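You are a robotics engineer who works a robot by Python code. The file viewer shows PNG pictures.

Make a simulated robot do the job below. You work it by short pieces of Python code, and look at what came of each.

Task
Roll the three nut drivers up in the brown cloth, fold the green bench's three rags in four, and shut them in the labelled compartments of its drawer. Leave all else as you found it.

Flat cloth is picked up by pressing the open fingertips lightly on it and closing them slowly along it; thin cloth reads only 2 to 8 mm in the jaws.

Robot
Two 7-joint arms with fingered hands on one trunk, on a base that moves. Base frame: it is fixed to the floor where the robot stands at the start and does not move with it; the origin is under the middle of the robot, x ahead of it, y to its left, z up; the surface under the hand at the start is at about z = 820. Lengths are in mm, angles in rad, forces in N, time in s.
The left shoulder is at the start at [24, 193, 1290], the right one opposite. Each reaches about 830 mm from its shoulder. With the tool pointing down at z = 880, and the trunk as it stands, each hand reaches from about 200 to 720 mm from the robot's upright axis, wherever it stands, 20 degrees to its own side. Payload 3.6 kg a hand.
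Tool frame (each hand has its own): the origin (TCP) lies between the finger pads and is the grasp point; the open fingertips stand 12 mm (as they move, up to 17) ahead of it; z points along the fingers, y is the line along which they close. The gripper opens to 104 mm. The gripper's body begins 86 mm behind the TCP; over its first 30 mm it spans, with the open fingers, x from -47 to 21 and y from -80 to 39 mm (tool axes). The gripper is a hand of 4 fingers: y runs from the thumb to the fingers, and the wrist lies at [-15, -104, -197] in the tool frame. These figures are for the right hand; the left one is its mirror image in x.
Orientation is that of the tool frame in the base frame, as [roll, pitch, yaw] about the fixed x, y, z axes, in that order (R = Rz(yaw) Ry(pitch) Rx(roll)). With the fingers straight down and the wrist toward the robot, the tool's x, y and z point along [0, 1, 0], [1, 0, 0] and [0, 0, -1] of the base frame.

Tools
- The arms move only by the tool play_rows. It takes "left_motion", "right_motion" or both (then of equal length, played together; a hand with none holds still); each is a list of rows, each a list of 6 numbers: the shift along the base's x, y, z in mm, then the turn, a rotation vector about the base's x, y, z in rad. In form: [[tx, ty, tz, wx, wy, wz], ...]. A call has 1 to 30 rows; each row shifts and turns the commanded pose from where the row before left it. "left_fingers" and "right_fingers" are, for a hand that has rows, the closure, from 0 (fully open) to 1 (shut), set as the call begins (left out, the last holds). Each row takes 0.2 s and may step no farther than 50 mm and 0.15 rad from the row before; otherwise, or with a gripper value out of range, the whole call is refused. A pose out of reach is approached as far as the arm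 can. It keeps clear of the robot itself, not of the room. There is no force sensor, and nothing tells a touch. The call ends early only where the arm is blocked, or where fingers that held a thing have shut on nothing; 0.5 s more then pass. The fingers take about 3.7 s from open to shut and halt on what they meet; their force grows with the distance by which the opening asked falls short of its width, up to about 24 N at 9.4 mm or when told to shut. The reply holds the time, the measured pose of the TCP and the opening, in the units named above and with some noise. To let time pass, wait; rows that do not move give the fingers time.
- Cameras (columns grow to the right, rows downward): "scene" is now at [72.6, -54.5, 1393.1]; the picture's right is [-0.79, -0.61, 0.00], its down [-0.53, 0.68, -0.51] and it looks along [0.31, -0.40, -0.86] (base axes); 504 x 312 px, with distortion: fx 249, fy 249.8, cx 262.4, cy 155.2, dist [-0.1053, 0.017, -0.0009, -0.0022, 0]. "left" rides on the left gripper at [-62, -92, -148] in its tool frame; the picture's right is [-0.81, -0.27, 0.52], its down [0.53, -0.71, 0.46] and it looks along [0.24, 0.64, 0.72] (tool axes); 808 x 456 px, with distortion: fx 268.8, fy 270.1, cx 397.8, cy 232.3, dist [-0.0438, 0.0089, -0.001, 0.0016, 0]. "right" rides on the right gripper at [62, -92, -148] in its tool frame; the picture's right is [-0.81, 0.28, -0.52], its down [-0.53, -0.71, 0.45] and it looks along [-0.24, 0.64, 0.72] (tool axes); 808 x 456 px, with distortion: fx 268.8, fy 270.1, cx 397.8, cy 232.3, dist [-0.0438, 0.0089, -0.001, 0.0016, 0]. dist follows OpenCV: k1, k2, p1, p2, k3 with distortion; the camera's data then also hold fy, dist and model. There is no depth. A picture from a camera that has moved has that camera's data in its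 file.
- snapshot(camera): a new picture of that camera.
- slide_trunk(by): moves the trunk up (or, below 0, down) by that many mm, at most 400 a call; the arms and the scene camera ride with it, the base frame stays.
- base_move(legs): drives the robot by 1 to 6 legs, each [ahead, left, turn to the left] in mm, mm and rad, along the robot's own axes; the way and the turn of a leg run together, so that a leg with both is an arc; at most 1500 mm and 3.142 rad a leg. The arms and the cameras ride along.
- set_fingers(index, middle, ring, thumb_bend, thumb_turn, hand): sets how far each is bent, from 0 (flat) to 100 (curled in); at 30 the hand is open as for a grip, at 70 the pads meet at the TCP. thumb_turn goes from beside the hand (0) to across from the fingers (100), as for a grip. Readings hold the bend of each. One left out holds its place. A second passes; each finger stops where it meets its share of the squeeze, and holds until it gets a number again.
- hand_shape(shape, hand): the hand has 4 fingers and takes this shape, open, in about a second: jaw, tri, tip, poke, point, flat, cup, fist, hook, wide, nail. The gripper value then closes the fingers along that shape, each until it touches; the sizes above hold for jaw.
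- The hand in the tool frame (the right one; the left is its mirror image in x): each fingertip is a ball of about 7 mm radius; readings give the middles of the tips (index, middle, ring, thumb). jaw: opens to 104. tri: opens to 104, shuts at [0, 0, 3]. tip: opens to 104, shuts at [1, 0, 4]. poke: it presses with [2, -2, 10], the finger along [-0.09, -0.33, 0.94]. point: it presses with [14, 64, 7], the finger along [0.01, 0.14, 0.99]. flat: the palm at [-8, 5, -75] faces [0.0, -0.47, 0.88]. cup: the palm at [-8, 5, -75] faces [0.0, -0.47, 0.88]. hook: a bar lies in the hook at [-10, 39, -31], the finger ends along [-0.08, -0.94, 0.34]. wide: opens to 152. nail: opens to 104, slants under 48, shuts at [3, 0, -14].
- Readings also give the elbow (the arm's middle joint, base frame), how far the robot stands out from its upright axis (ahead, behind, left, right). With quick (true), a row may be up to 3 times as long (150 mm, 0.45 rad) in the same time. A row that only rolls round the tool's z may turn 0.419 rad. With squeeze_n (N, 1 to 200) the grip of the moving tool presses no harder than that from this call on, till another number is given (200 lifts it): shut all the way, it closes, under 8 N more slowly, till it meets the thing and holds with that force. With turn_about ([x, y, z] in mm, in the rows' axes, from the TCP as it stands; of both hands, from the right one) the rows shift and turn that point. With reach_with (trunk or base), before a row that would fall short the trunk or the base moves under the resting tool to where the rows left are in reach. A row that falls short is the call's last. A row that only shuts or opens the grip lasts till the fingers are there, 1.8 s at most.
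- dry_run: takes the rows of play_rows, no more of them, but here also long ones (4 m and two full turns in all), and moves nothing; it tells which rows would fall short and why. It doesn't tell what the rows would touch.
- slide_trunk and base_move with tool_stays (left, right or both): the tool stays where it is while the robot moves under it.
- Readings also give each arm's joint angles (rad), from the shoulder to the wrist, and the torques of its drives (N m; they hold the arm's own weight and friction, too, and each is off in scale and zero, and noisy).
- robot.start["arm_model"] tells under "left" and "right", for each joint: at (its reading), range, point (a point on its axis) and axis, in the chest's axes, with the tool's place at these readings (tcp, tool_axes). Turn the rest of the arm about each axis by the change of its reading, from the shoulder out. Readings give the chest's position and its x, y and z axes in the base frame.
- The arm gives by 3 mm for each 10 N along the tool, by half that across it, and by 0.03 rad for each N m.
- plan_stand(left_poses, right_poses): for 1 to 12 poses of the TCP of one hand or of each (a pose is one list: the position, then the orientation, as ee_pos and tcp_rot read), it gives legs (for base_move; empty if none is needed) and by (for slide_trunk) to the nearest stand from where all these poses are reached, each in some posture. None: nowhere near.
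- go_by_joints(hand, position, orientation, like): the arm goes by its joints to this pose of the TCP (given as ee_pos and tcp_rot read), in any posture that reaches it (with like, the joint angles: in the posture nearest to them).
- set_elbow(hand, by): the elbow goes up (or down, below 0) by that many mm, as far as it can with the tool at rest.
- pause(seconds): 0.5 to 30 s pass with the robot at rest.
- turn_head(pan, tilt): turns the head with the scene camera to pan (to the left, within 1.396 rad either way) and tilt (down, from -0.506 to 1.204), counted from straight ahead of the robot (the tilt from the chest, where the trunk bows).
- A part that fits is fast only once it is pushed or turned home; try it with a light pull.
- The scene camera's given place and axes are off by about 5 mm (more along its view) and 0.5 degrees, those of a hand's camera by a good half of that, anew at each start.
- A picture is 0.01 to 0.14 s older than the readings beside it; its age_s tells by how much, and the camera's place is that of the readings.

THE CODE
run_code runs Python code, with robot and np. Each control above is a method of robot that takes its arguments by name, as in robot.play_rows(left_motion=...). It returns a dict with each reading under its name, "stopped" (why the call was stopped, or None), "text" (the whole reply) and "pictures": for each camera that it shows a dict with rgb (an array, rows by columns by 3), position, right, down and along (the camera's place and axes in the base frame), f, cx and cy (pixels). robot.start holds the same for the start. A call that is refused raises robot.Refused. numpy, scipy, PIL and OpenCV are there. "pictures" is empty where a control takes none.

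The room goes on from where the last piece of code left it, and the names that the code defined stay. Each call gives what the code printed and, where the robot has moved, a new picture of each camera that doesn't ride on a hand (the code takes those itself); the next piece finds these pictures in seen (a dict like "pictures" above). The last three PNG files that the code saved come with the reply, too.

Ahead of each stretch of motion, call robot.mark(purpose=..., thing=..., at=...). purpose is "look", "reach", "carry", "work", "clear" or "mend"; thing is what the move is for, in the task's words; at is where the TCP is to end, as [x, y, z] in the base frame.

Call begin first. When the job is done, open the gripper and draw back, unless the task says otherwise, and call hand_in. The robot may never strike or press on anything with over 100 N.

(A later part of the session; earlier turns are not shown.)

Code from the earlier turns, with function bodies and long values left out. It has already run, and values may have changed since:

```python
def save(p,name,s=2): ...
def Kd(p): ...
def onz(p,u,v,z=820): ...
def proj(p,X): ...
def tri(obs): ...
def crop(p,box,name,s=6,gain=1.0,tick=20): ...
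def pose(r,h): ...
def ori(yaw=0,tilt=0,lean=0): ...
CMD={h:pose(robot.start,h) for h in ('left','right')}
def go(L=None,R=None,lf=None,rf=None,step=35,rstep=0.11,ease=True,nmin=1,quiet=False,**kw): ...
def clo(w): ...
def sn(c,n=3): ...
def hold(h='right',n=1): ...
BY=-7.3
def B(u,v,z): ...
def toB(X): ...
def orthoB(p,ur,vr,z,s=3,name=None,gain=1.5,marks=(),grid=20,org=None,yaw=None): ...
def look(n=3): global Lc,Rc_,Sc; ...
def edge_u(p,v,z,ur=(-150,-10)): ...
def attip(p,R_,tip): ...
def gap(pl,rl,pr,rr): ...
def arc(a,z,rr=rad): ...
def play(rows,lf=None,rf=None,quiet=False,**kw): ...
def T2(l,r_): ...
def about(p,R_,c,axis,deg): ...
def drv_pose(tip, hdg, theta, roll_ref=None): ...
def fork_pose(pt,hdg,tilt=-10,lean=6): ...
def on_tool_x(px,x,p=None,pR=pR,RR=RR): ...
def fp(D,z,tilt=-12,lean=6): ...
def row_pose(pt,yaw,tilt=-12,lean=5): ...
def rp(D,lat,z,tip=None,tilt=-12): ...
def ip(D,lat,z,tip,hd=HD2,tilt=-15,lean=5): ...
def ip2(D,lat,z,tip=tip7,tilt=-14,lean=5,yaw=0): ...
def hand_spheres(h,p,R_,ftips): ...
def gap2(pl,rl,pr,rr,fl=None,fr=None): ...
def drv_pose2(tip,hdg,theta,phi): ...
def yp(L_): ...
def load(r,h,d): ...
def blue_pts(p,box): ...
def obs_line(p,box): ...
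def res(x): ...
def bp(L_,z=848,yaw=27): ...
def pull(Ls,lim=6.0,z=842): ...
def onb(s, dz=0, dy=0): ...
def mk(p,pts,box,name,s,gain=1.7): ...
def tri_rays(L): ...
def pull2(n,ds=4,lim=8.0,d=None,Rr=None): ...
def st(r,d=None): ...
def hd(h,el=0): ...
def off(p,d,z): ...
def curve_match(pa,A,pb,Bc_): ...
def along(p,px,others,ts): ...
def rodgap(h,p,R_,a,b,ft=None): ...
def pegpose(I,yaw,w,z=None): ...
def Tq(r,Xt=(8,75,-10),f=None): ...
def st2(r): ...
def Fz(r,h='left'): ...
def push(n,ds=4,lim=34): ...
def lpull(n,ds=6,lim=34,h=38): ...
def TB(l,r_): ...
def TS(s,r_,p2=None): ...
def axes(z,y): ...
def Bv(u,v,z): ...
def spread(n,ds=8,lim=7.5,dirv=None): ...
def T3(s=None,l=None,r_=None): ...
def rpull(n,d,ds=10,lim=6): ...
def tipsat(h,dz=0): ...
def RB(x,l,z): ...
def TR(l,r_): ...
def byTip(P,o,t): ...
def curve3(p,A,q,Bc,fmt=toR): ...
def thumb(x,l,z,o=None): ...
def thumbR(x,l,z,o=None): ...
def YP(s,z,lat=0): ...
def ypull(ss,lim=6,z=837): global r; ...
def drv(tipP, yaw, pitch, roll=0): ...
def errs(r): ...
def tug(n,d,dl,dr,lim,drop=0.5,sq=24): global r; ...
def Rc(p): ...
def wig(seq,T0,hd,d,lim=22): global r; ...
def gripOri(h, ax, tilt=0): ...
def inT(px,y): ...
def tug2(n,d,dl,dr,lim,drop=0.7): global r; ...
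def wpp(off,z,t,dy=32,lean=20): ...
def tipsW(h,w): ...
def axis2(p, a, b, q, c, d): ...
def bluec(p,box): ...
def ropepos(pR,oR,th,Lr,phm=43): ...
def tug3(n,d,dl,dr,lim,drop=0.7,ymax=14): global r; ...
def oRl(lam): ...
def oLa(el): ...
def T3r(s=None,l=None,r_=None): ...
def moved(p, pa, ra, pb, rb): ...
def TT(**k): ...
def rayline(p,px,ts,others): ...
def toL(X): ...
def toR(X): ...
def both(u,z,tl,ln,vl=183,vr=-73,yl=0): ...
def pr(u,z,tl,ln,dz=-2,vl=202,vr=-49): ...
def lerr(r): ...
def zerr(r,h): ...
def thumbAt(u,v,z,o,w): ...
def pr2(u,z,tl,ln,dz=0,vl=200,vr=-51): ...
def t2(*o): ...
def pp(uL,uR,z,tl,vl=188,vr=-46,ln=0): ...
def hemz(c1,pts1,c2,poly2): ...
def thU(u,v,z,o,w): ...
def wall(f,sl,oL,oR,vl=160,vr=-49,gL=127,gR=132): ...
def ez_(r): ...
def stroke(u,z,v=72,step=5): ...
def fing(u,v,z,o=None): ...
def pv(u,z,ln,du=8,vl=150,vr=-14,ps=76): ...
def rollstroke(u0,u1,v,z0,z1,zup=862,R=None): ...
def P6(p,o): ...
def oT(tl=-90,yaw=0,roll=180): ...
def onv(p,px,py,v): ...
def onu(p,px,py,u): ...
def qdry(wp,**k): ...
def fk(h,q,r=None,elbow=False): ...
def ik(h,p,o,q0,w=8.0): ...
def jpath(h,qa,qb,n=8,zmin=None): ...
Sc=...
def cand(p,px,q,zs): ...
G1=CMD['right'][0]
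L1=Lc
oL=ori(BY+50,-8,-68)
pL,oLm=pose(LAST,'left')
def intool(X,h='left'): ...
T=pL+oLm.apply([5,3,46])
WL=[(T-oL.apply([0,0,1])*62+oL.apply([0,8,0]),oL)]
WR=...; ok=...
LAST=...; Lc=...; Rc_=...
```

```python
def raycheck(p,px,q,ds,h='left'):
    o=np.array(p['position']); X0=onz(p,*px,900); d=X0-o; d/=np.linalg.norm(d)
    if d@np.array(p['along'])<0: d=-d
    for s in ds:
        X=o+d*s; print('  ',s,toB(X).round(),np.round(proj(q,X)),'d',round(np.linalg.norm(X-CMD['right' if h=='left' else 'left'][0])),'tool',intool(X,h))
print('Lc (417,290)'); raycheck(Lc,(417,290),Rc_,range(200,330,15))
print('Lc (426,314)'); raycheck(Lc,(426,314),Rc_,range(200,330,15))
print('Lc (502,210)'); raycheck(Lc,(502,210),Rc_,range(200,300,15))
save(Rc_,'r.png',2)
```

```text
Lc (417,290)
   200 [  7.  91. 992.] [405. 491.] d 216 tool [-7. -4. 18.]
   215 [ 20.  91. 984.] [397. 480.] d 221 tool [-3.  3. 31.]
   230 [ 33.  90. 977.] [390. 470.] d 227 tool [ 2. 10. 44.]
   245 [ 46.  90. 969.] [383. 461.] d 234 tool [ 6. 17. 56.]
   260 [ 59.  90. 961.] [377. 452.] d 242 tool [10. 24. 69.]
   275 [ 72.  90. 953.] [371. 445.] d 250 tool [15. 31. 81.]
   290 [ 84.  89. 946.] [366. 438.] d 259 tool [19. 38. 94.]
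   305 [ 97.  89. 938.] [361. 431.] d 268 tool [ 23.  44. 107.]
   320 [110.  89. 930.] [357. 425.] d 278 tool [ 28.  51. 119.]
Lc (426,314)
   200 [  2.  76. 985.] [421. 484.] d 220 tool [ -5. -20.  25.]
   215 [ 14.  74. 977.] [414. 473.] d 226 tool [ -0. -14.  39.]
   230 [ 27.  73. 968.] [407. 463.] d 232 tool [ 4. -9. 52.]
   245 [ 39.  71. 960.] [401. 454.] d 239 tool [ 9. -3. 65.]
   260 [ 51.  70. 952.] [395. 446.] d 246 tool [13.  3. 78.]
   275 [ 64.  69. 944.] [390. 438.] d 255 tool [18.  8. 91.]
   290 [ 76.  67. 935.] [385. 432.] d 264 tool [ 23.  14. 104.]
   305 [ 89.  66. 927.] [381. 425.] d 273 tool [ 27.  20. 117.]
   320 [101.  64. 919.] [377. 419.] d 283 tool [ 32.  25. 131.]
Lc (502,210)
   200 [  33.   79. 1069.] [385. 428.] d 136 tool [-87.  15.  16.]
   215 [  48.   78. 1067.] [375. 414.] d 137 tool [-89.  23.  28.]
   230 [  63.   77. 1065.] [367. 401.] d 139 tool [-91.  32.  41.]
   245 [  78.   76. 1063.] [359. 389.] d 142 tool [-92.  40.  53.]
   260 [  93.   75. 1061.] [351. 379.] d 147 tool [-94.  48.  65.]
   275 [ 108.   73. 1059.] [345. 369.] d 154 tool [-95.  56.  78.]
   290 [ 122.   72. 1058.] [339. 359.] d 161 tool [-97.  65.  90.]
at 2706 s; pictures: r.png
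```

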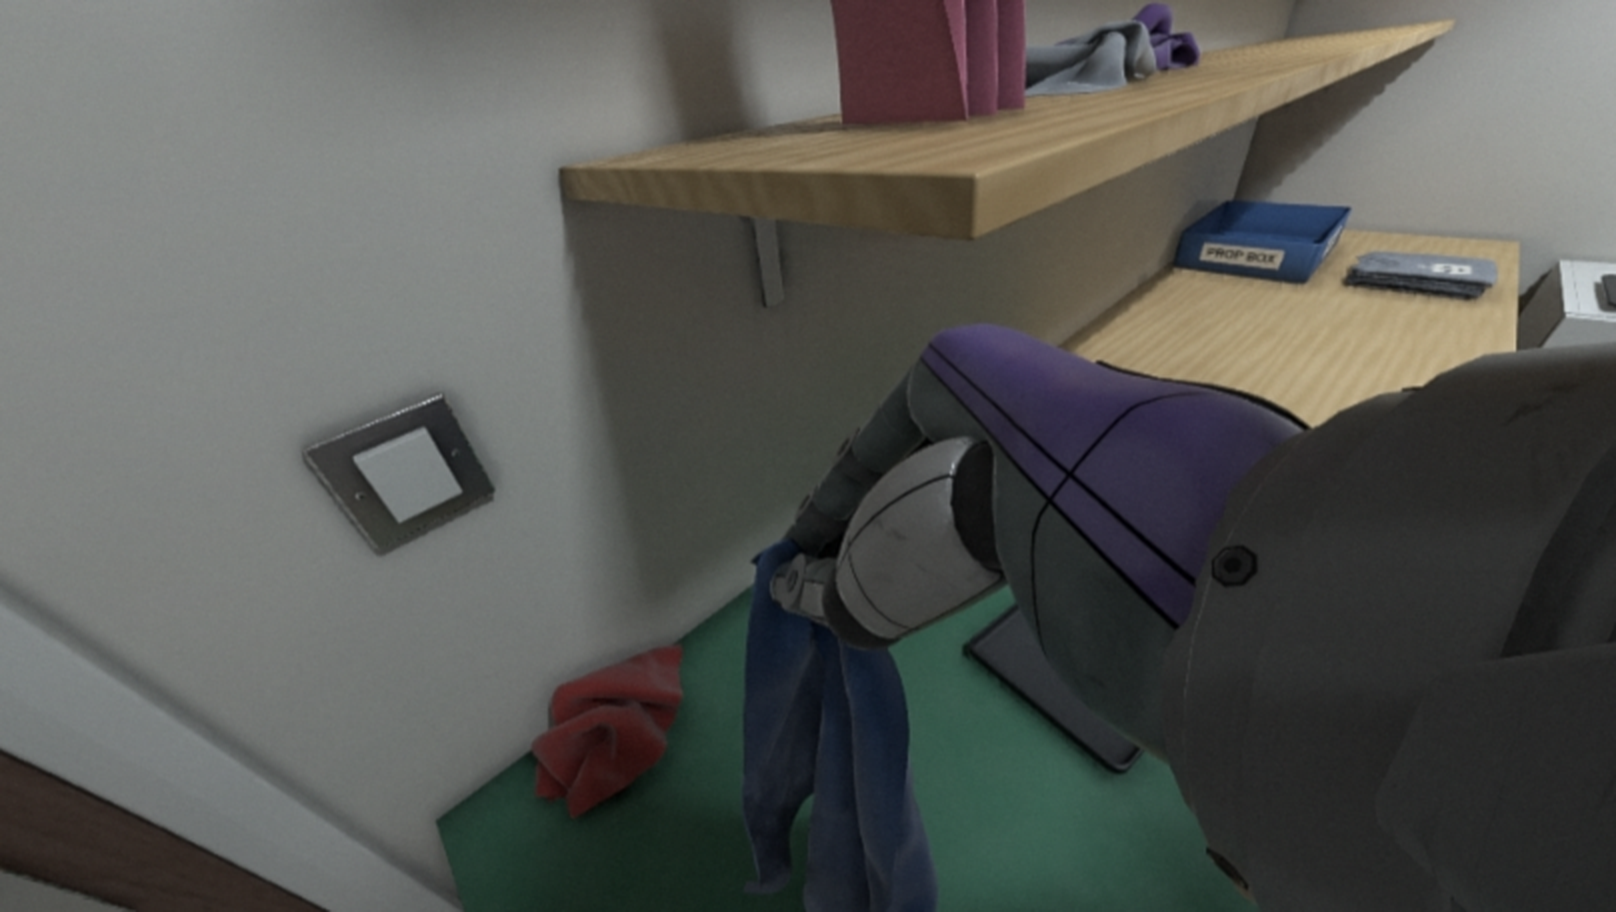

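```python
robot.mark(purpose='reach',thing='blue rag',at=B(66,76,968).tolist())
oL=ori(BY-10,-8,-66); T=B(67,76,969)
W=[(B(20,150,1000),ori(BY+22,-8,-67)),(T-oL.apply([0,0,50]),oL)]
ok,t=qdry({'left':W+[(T,oL)]}); print(ok,t)
if ok:
    r=go(L=W,lf=clo(44),step=25)
    r=robot.pause(seconds=1); LAST=r
    Lc=sn('left',5); crop(Lc,(340,190,580,420),'l.png',5,2.4)
    Rc_=sn('right',4); crop(Rc_,(280,330,500,456),'r.png',6,2.4)
    print(np.round(proj(Lc,B(72,90,953))),np.round(proj(Lc,B(57,69,948))),intool(B(72,90,953)))
```

```text
True every row is in reach
left pos [575.9  98.6 987.5] err [ 1.  -0.1 -1.6] rerr [0.  0.1 0.2] w 42.3 bend [53.0, 53.0, 53.0, 55.0, 100.0] elbow [284.0, 403.0, 1174.0]
["left joints allow a turn about the tool's z of: [0.698, -0.698]"]
[402. 311.] [426. 327.] [19. -0. 43.]
at 2710 s; pictures: scene, l.png, r.png
```

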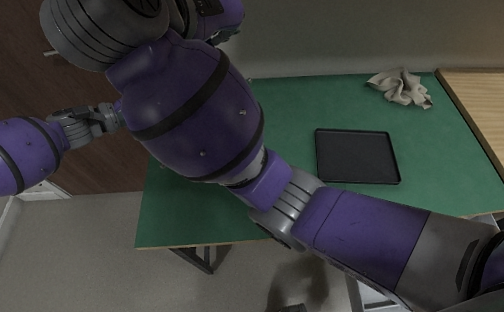

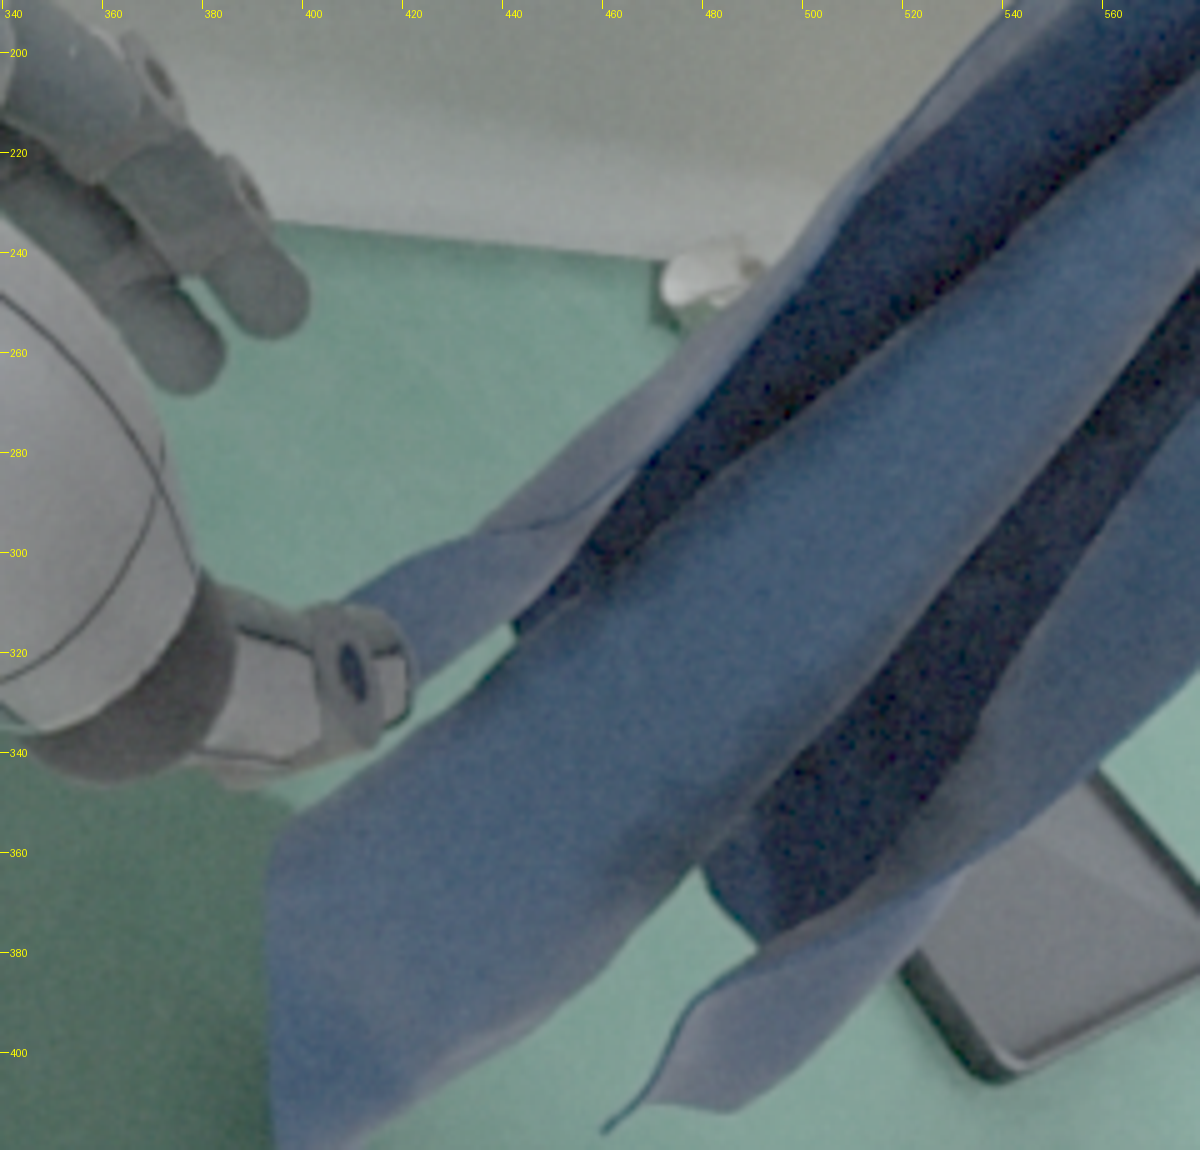

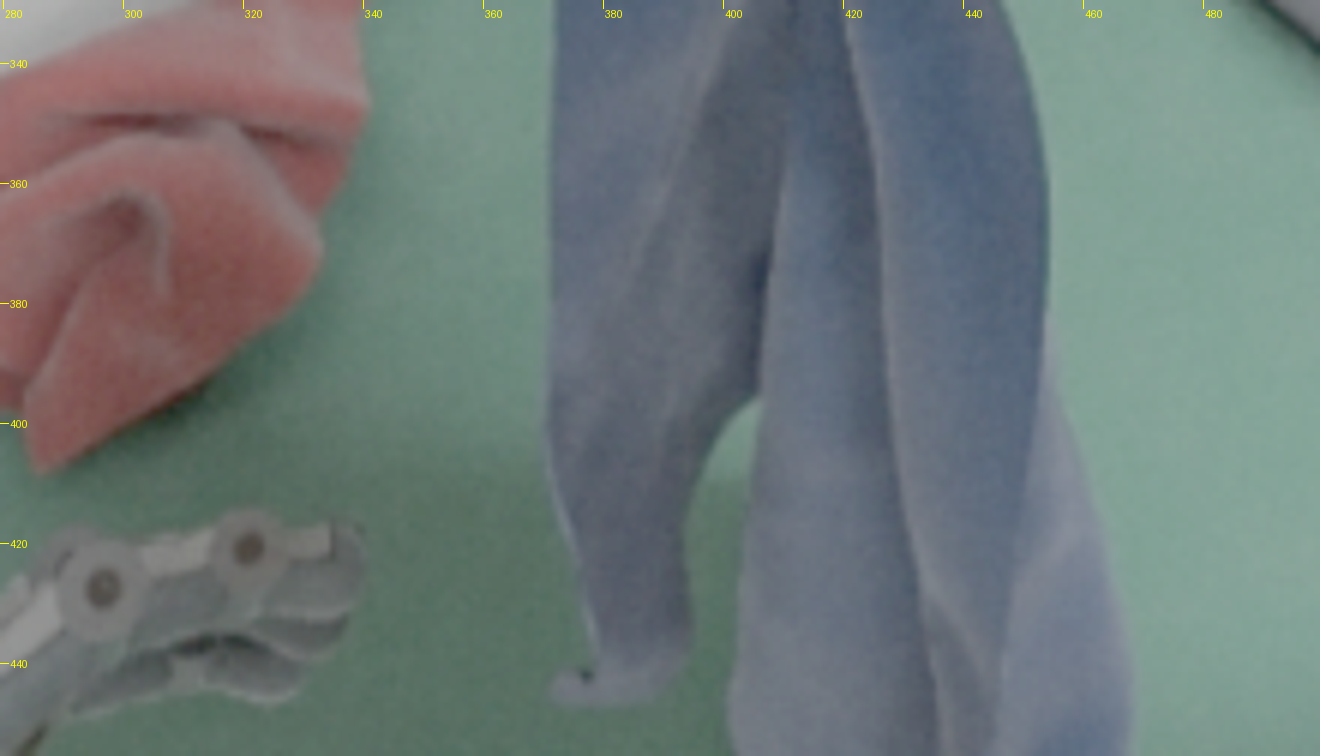

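```python
T2=T+oL.apply([3,-4,3])
r=go(L=[(T2,oL)],step=13,lf=clo(36))
Rc_=sn('right',2); crop(Rc_,(280,330,500,456),'r0.png',5,2.4)
r=play(hold('left',1),lf=1.0,squeeze_n=20)
r=play(hold('left',2))
print(r['left_fingertips'])
Lc=sn('left',4); crop(Lc,(340,190,580,420),'l.png',5,2.4)
Rc_=sn('right',3); crop(Rc_,(280,330,500,456),'r.png',5,2.4)
```

```text
left pos [561.3  53.5 962.6] err [ 1.  -0.3 -1.9] rerr [-0.   0.   0.3] w 33.3 bend [56.0, 56.0, 56.0, 58.0, 100.0] elbow [286.0, 388.0, 1153.0]
["left joints allow a turn about the tool's z of: [0.873, -0.873]"]
left pos [561.4  53.5 962.6] err [ 1.1 -0.3 -1.9] rerr [ 0.1 -0.   0.4] w 0.0 bend [69.0, 71.0, 72.0, 70.0, 100.0] elbow [286.0, 388.0, 1153.0]
["left joints allow a turn about the tool's z of: [0.873, -0.873]"]
left pos [561.5  53.5 962.6] err [ 1.2 -0.3 -1.9] rerr [ 0.1 -0.   0.4] w 0.0 bend [69.0, 71.0, 72.0, 70.0, 100.0] elbow [286.0, 388.0, 1153.0]
["left joints allow a turn about the tool's z of: [0.873, -0.873]"]
[[-8.1, 3.8, 4.7], [9.9, 1.7, 3.2], [26.7, -0.1, -0.3], [-0.3, -4.7, 3.7]]
at 2714 s; pictures: scene, r0.png, l.png, r.png
```

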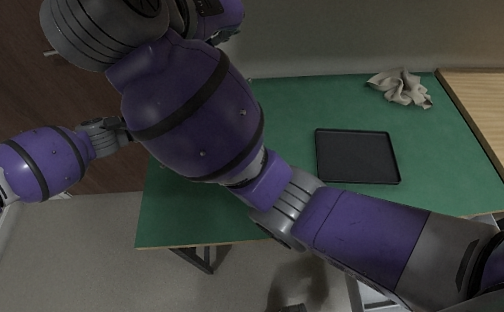

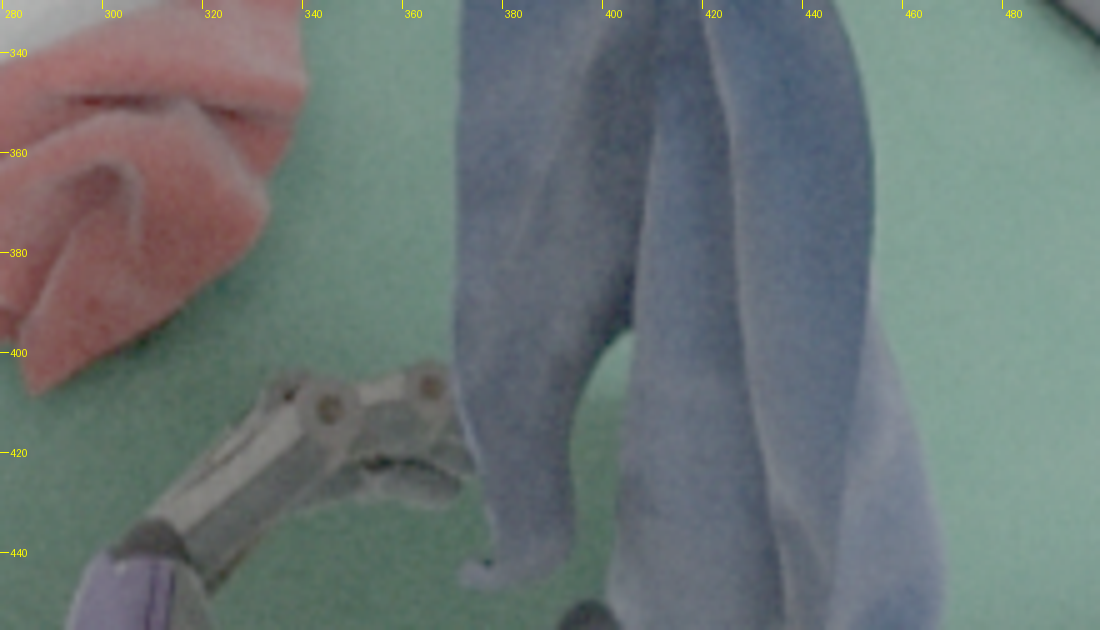

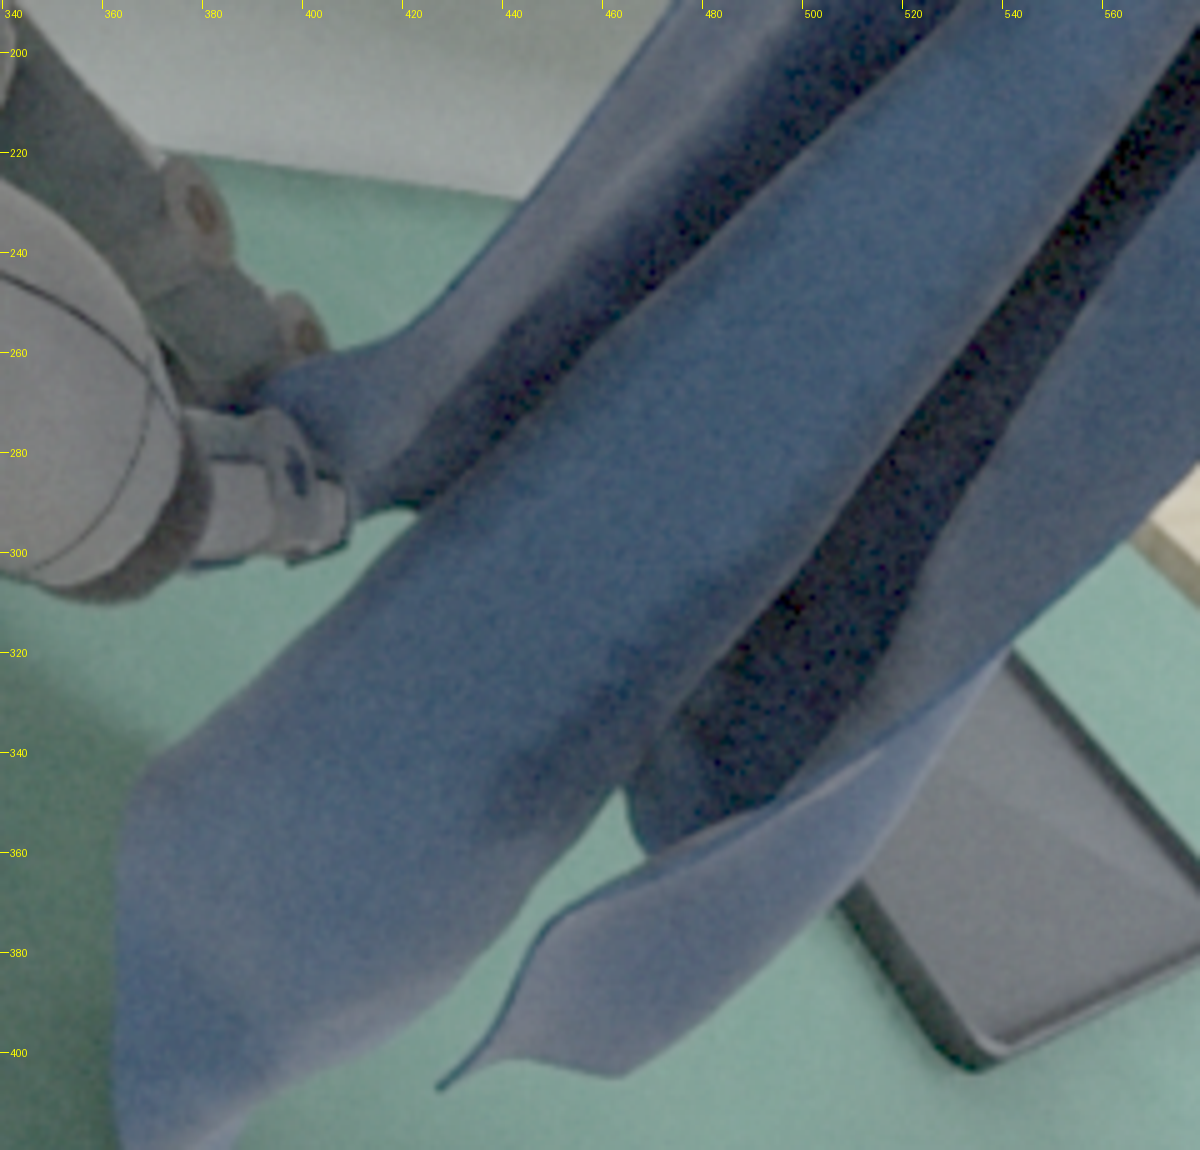

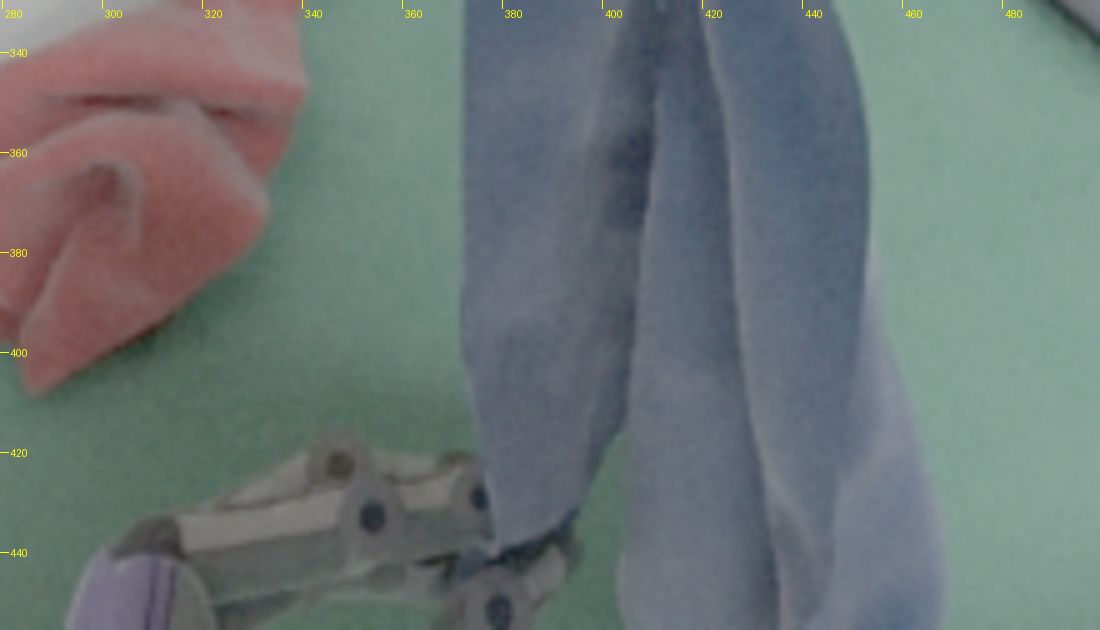

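```python
robot.mark(purpose='work',thing='blue rag',at=B(90,45,1120).tolist())
WL=[(B(75,170,1020),ori(BY-5,-12,-45)),(B(90,262,1120),ori(BY,-20,-22))]
WR=[(B(60,35,1165),ori(BY-30,-14,45)),(B(90,42,1120),ori(BY,-20,38))]
ok,t=qdry({'left':WL,'right':WR}); print(ok,t,gap2(*WL[0],*WR[0]),gap2(*WL[1],*WR[1]))
if ok:
    r=go(L=WL,R=WR,step=22,rstep=0.08)
    r=robot.pause(seconds=2); LAST=r
    look(3); save(Sc,'s.png',3); save(Lc,'l.png',2); save(Rc_,'r.png',2)
```

```text
True every row is in reach (np.float64(168.8), 1, 33) (np.float64(193.3), 0, 0)
left pos [ 611.1  235.1 1118.1] err [ 0.6 -0.7 -1.9] rerr [-0.3 -0.2 -0.3] w 0.0 bend [69.0, 72.0, 72.0, 70.0, 100.0] elbow [227.0, 457.0, 1368.0]
right pos [ 582.1   16.7 1119. ] err [-0.4 -0.9 -1. ] rerr [ 0.   0.2 -0. ] w 2.5 bend [69.0, 70.0, 71.0, 69.0, 100.0] elbow [276.0, -293.0, 1064.0]
["left joints allow a turn about the tool's z of: [0.0, -3.316]", "right joints allow a turn about the tool's z of: [1.047, -0.873]"]
at 2721 s; pictures: scene, s.png, l.png, r.png
```

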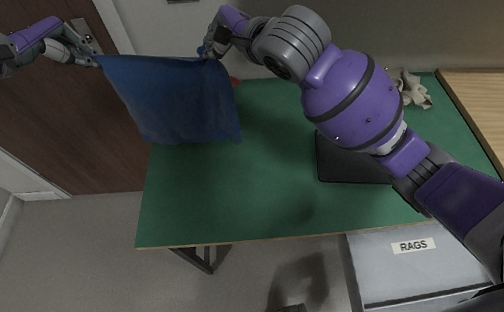

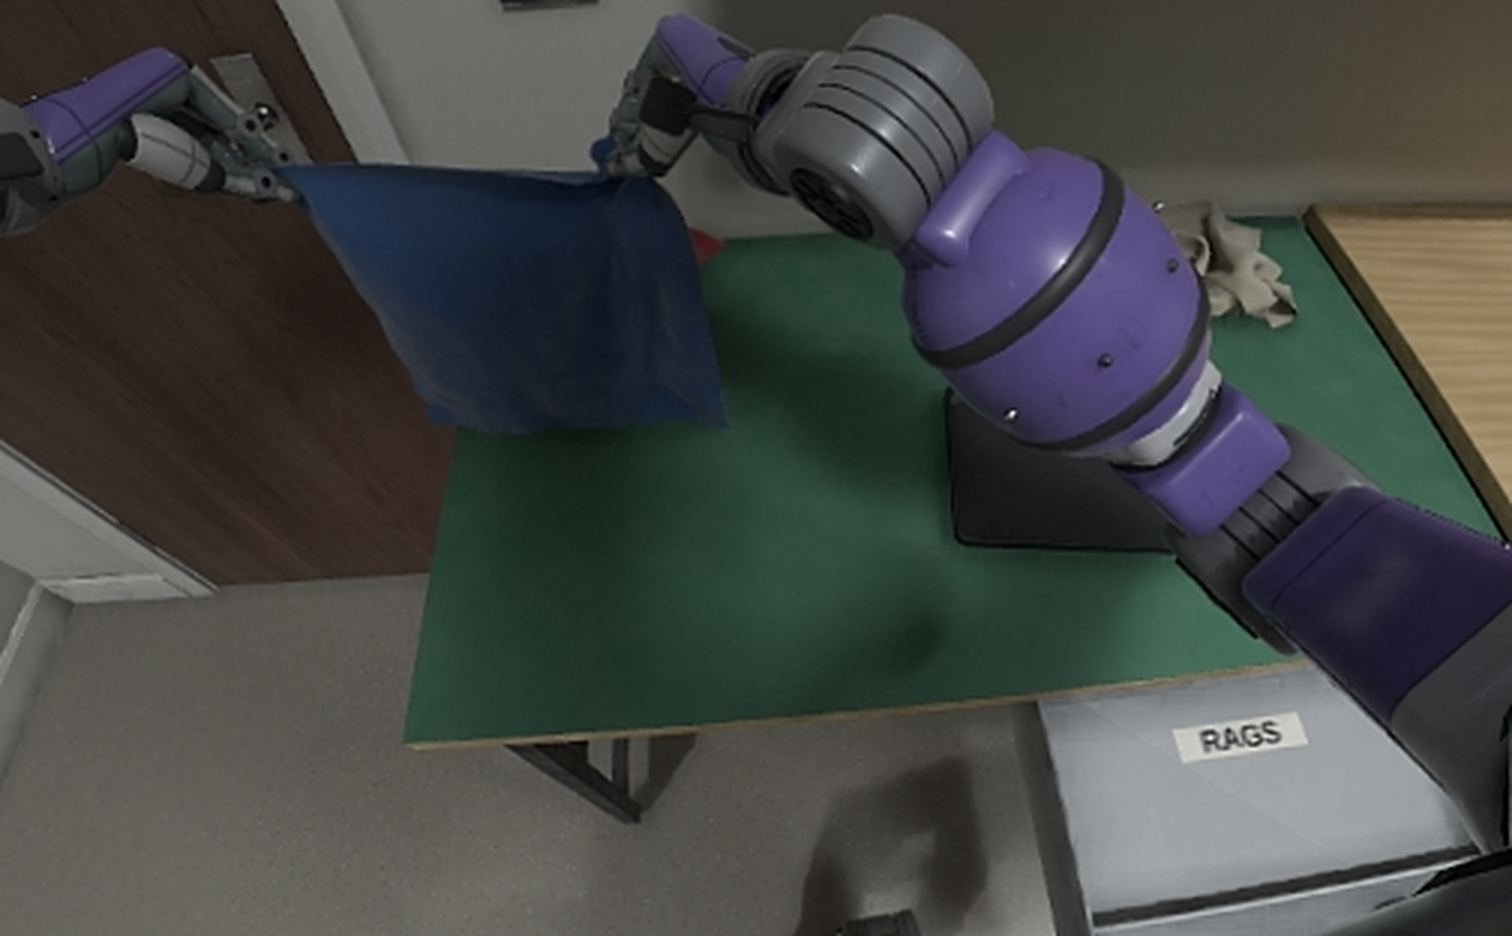

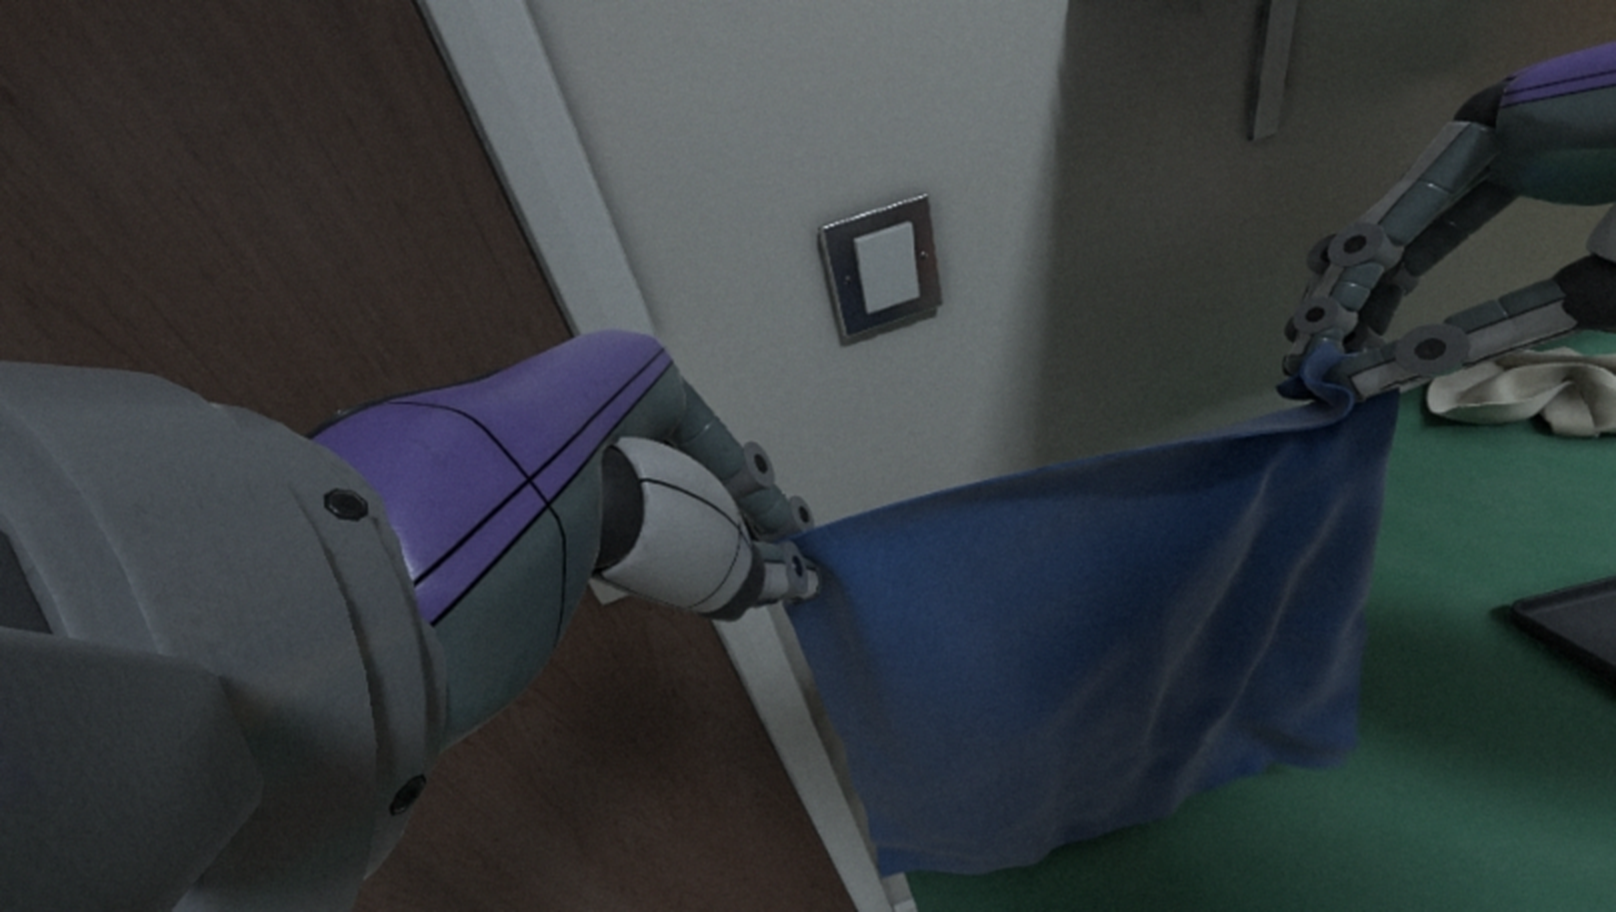

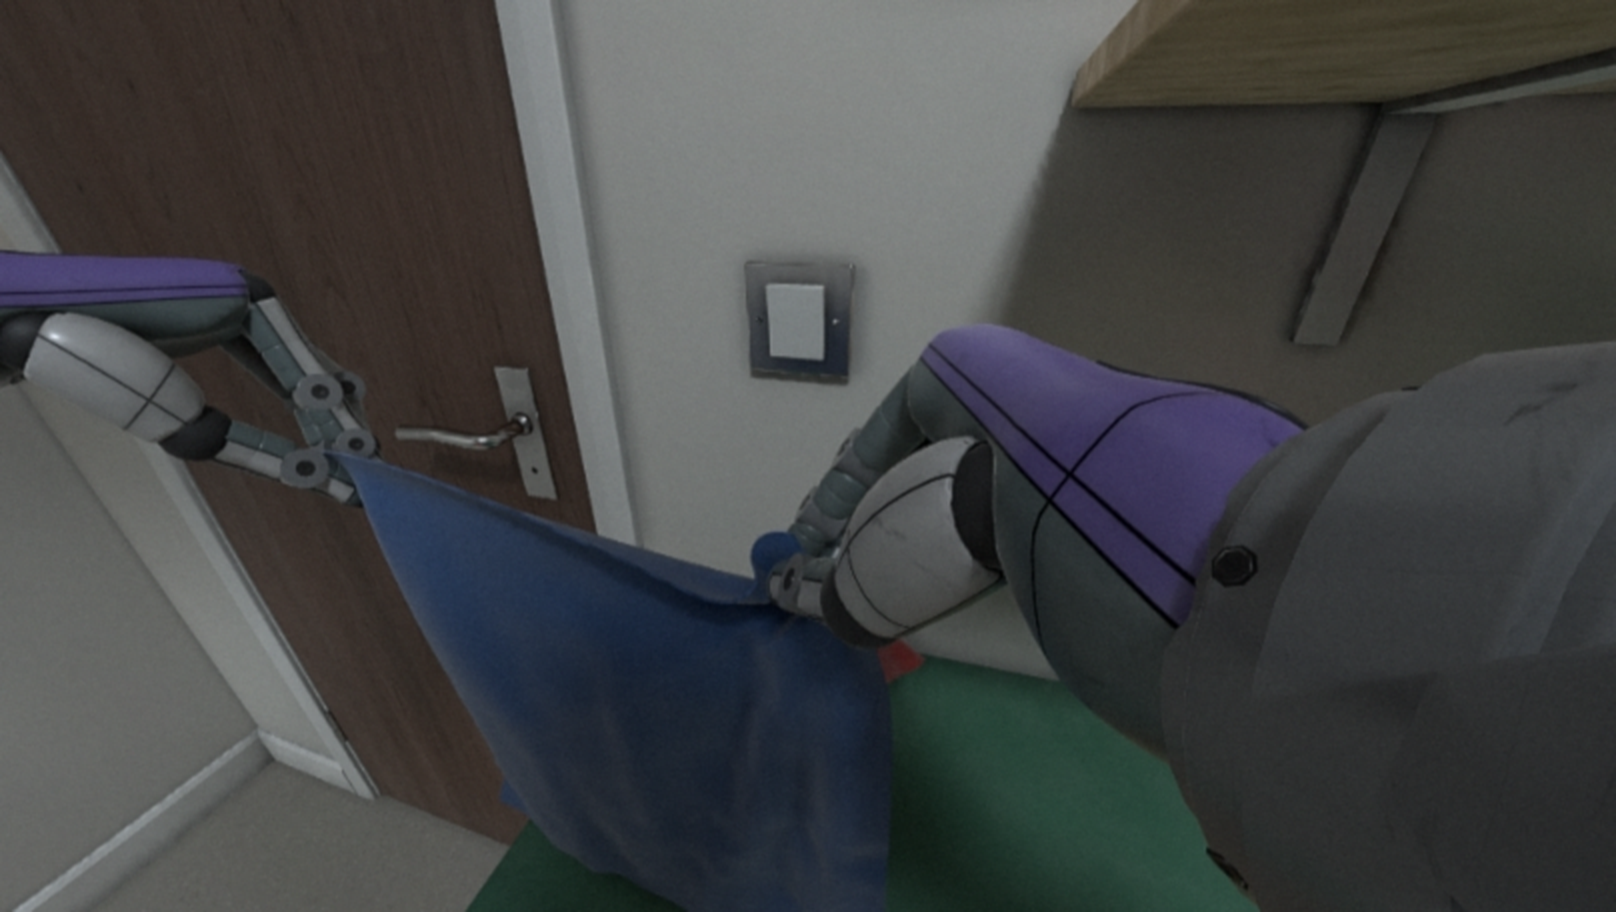

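```python
print('BL',t2((Sc,(143.7,140.7)),(Lc,(440,436.5))), t2((Sc,(143.7,140.7)),(Rc_,(251,400))))
print('BR',t2((Sc,(242.3,142.7)),(Lc,(678,380))))
print('TR',t2((Sc,(224,65)),(Lc,(699,196))))
print('TL',t2((Sc,(93,56)),(Rc_,(164,225))))
print('mid bottom',t2((Sc,(200,142)),(Lc,(585,408))))
print(LAST['left_joint angles'])
def lay(u,z,tl,lnl=-22,lnr=38,vl=262,vr=40,du=0):
    return (B(u,vl,z),ori(BY,tl,lnl)),(B(u+du,vr,z),ori(BY,tl,lnr))
seq=[lay(160,1085,-30),lay(130,1045,-28),lay(60,1000,-22),lay(-10,962,-15),lay(-25,935,-10),lay(30,900,-5,-18,25),lay(85,865,0,-12,18),lay(100,840,0,-12,15)]
print(qdry({'left':[s[0] for s in seq],'right':[s[1] for s in seq]},step=25))
```

```text
BL (array([106., 273., 839.]), array([2.1, 2.1])) (array([101., 271., 843.]), array([0.5, 0.5]))
BR (array([ 58., -10., 867.]), array([1.8, 1.8]))
TR (array([  86.,    9., 1095.]), array([5.2, 5.2]))
TL (array([  78.,  246., 1137.]), array([1.1, 1.1]))
mid bottom (array([ 68., 102., 867.]), array([1.5, 1.5]))
[2.459, 1.059, -2.567, 1.819, 0.939, -0.08, 1.302]
(True, 'every row is in reach')
at 2721 s; pictures: scene
```

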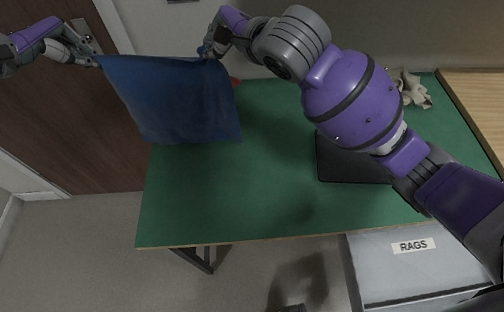

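```python
def lay(u,z,tl,lnl=-22,lnr=38,vl=272,vr=50,du=0,dz=-24):
    return (B(u,vl,z),ori(BY,tl,lnl)),(B(u+du,vr,z+dz),ori(BY,tl,lnr))
def run2(seq,step=22,**k):
    ok,t=qdry({'left':[s[0] for s in seq],'right':[s[1] for s in seq]},step=step); print(ok,t)
    if ok: return go(L=[s[0] for s in seq],R=[s[1] for s in seq],step=step,**k)
seq=[lay(175,1112,-32),lay(150,1085,-30),lay(85,1048,-24),lay(15,1008,-16),lay(-25,985,-12)]
r=run2(seq,step=18)
if r:
    look(3); save(Sc,'s.png',3); orthoB(Sc,(-100,260),(-80,330),822,3,'o.png'); save(Lc,'l.png',2)
```

```text
True every row is in reach
left pos [499.  259.6 983.6] err [ 1.3 -0.8 -1.4] rerr [ 0.2 -0.1  0. ] w 0.0 bend [68.0, 72.0, 72.0, 70.0, 100.0] elbow [151.0, 497.0, 1266.0]
right pos [469.   39.8 960.2] err [-0.5 -0.4 -0.8] rerr [ 0.  -0.2 -0.2] w 2.5 bend [69.0, 70.0, 71.0, 69.0, 100.0] elbow [142.0, -286.0, 994.0]
["left joints allow a turn about the tool's z of: [0.0, -2.443]", "right joints allow a turn about the tool's z of: [0.873, -5.76]"]
at 2726 s; pictures: scene, s.png, o.png, l.png
```

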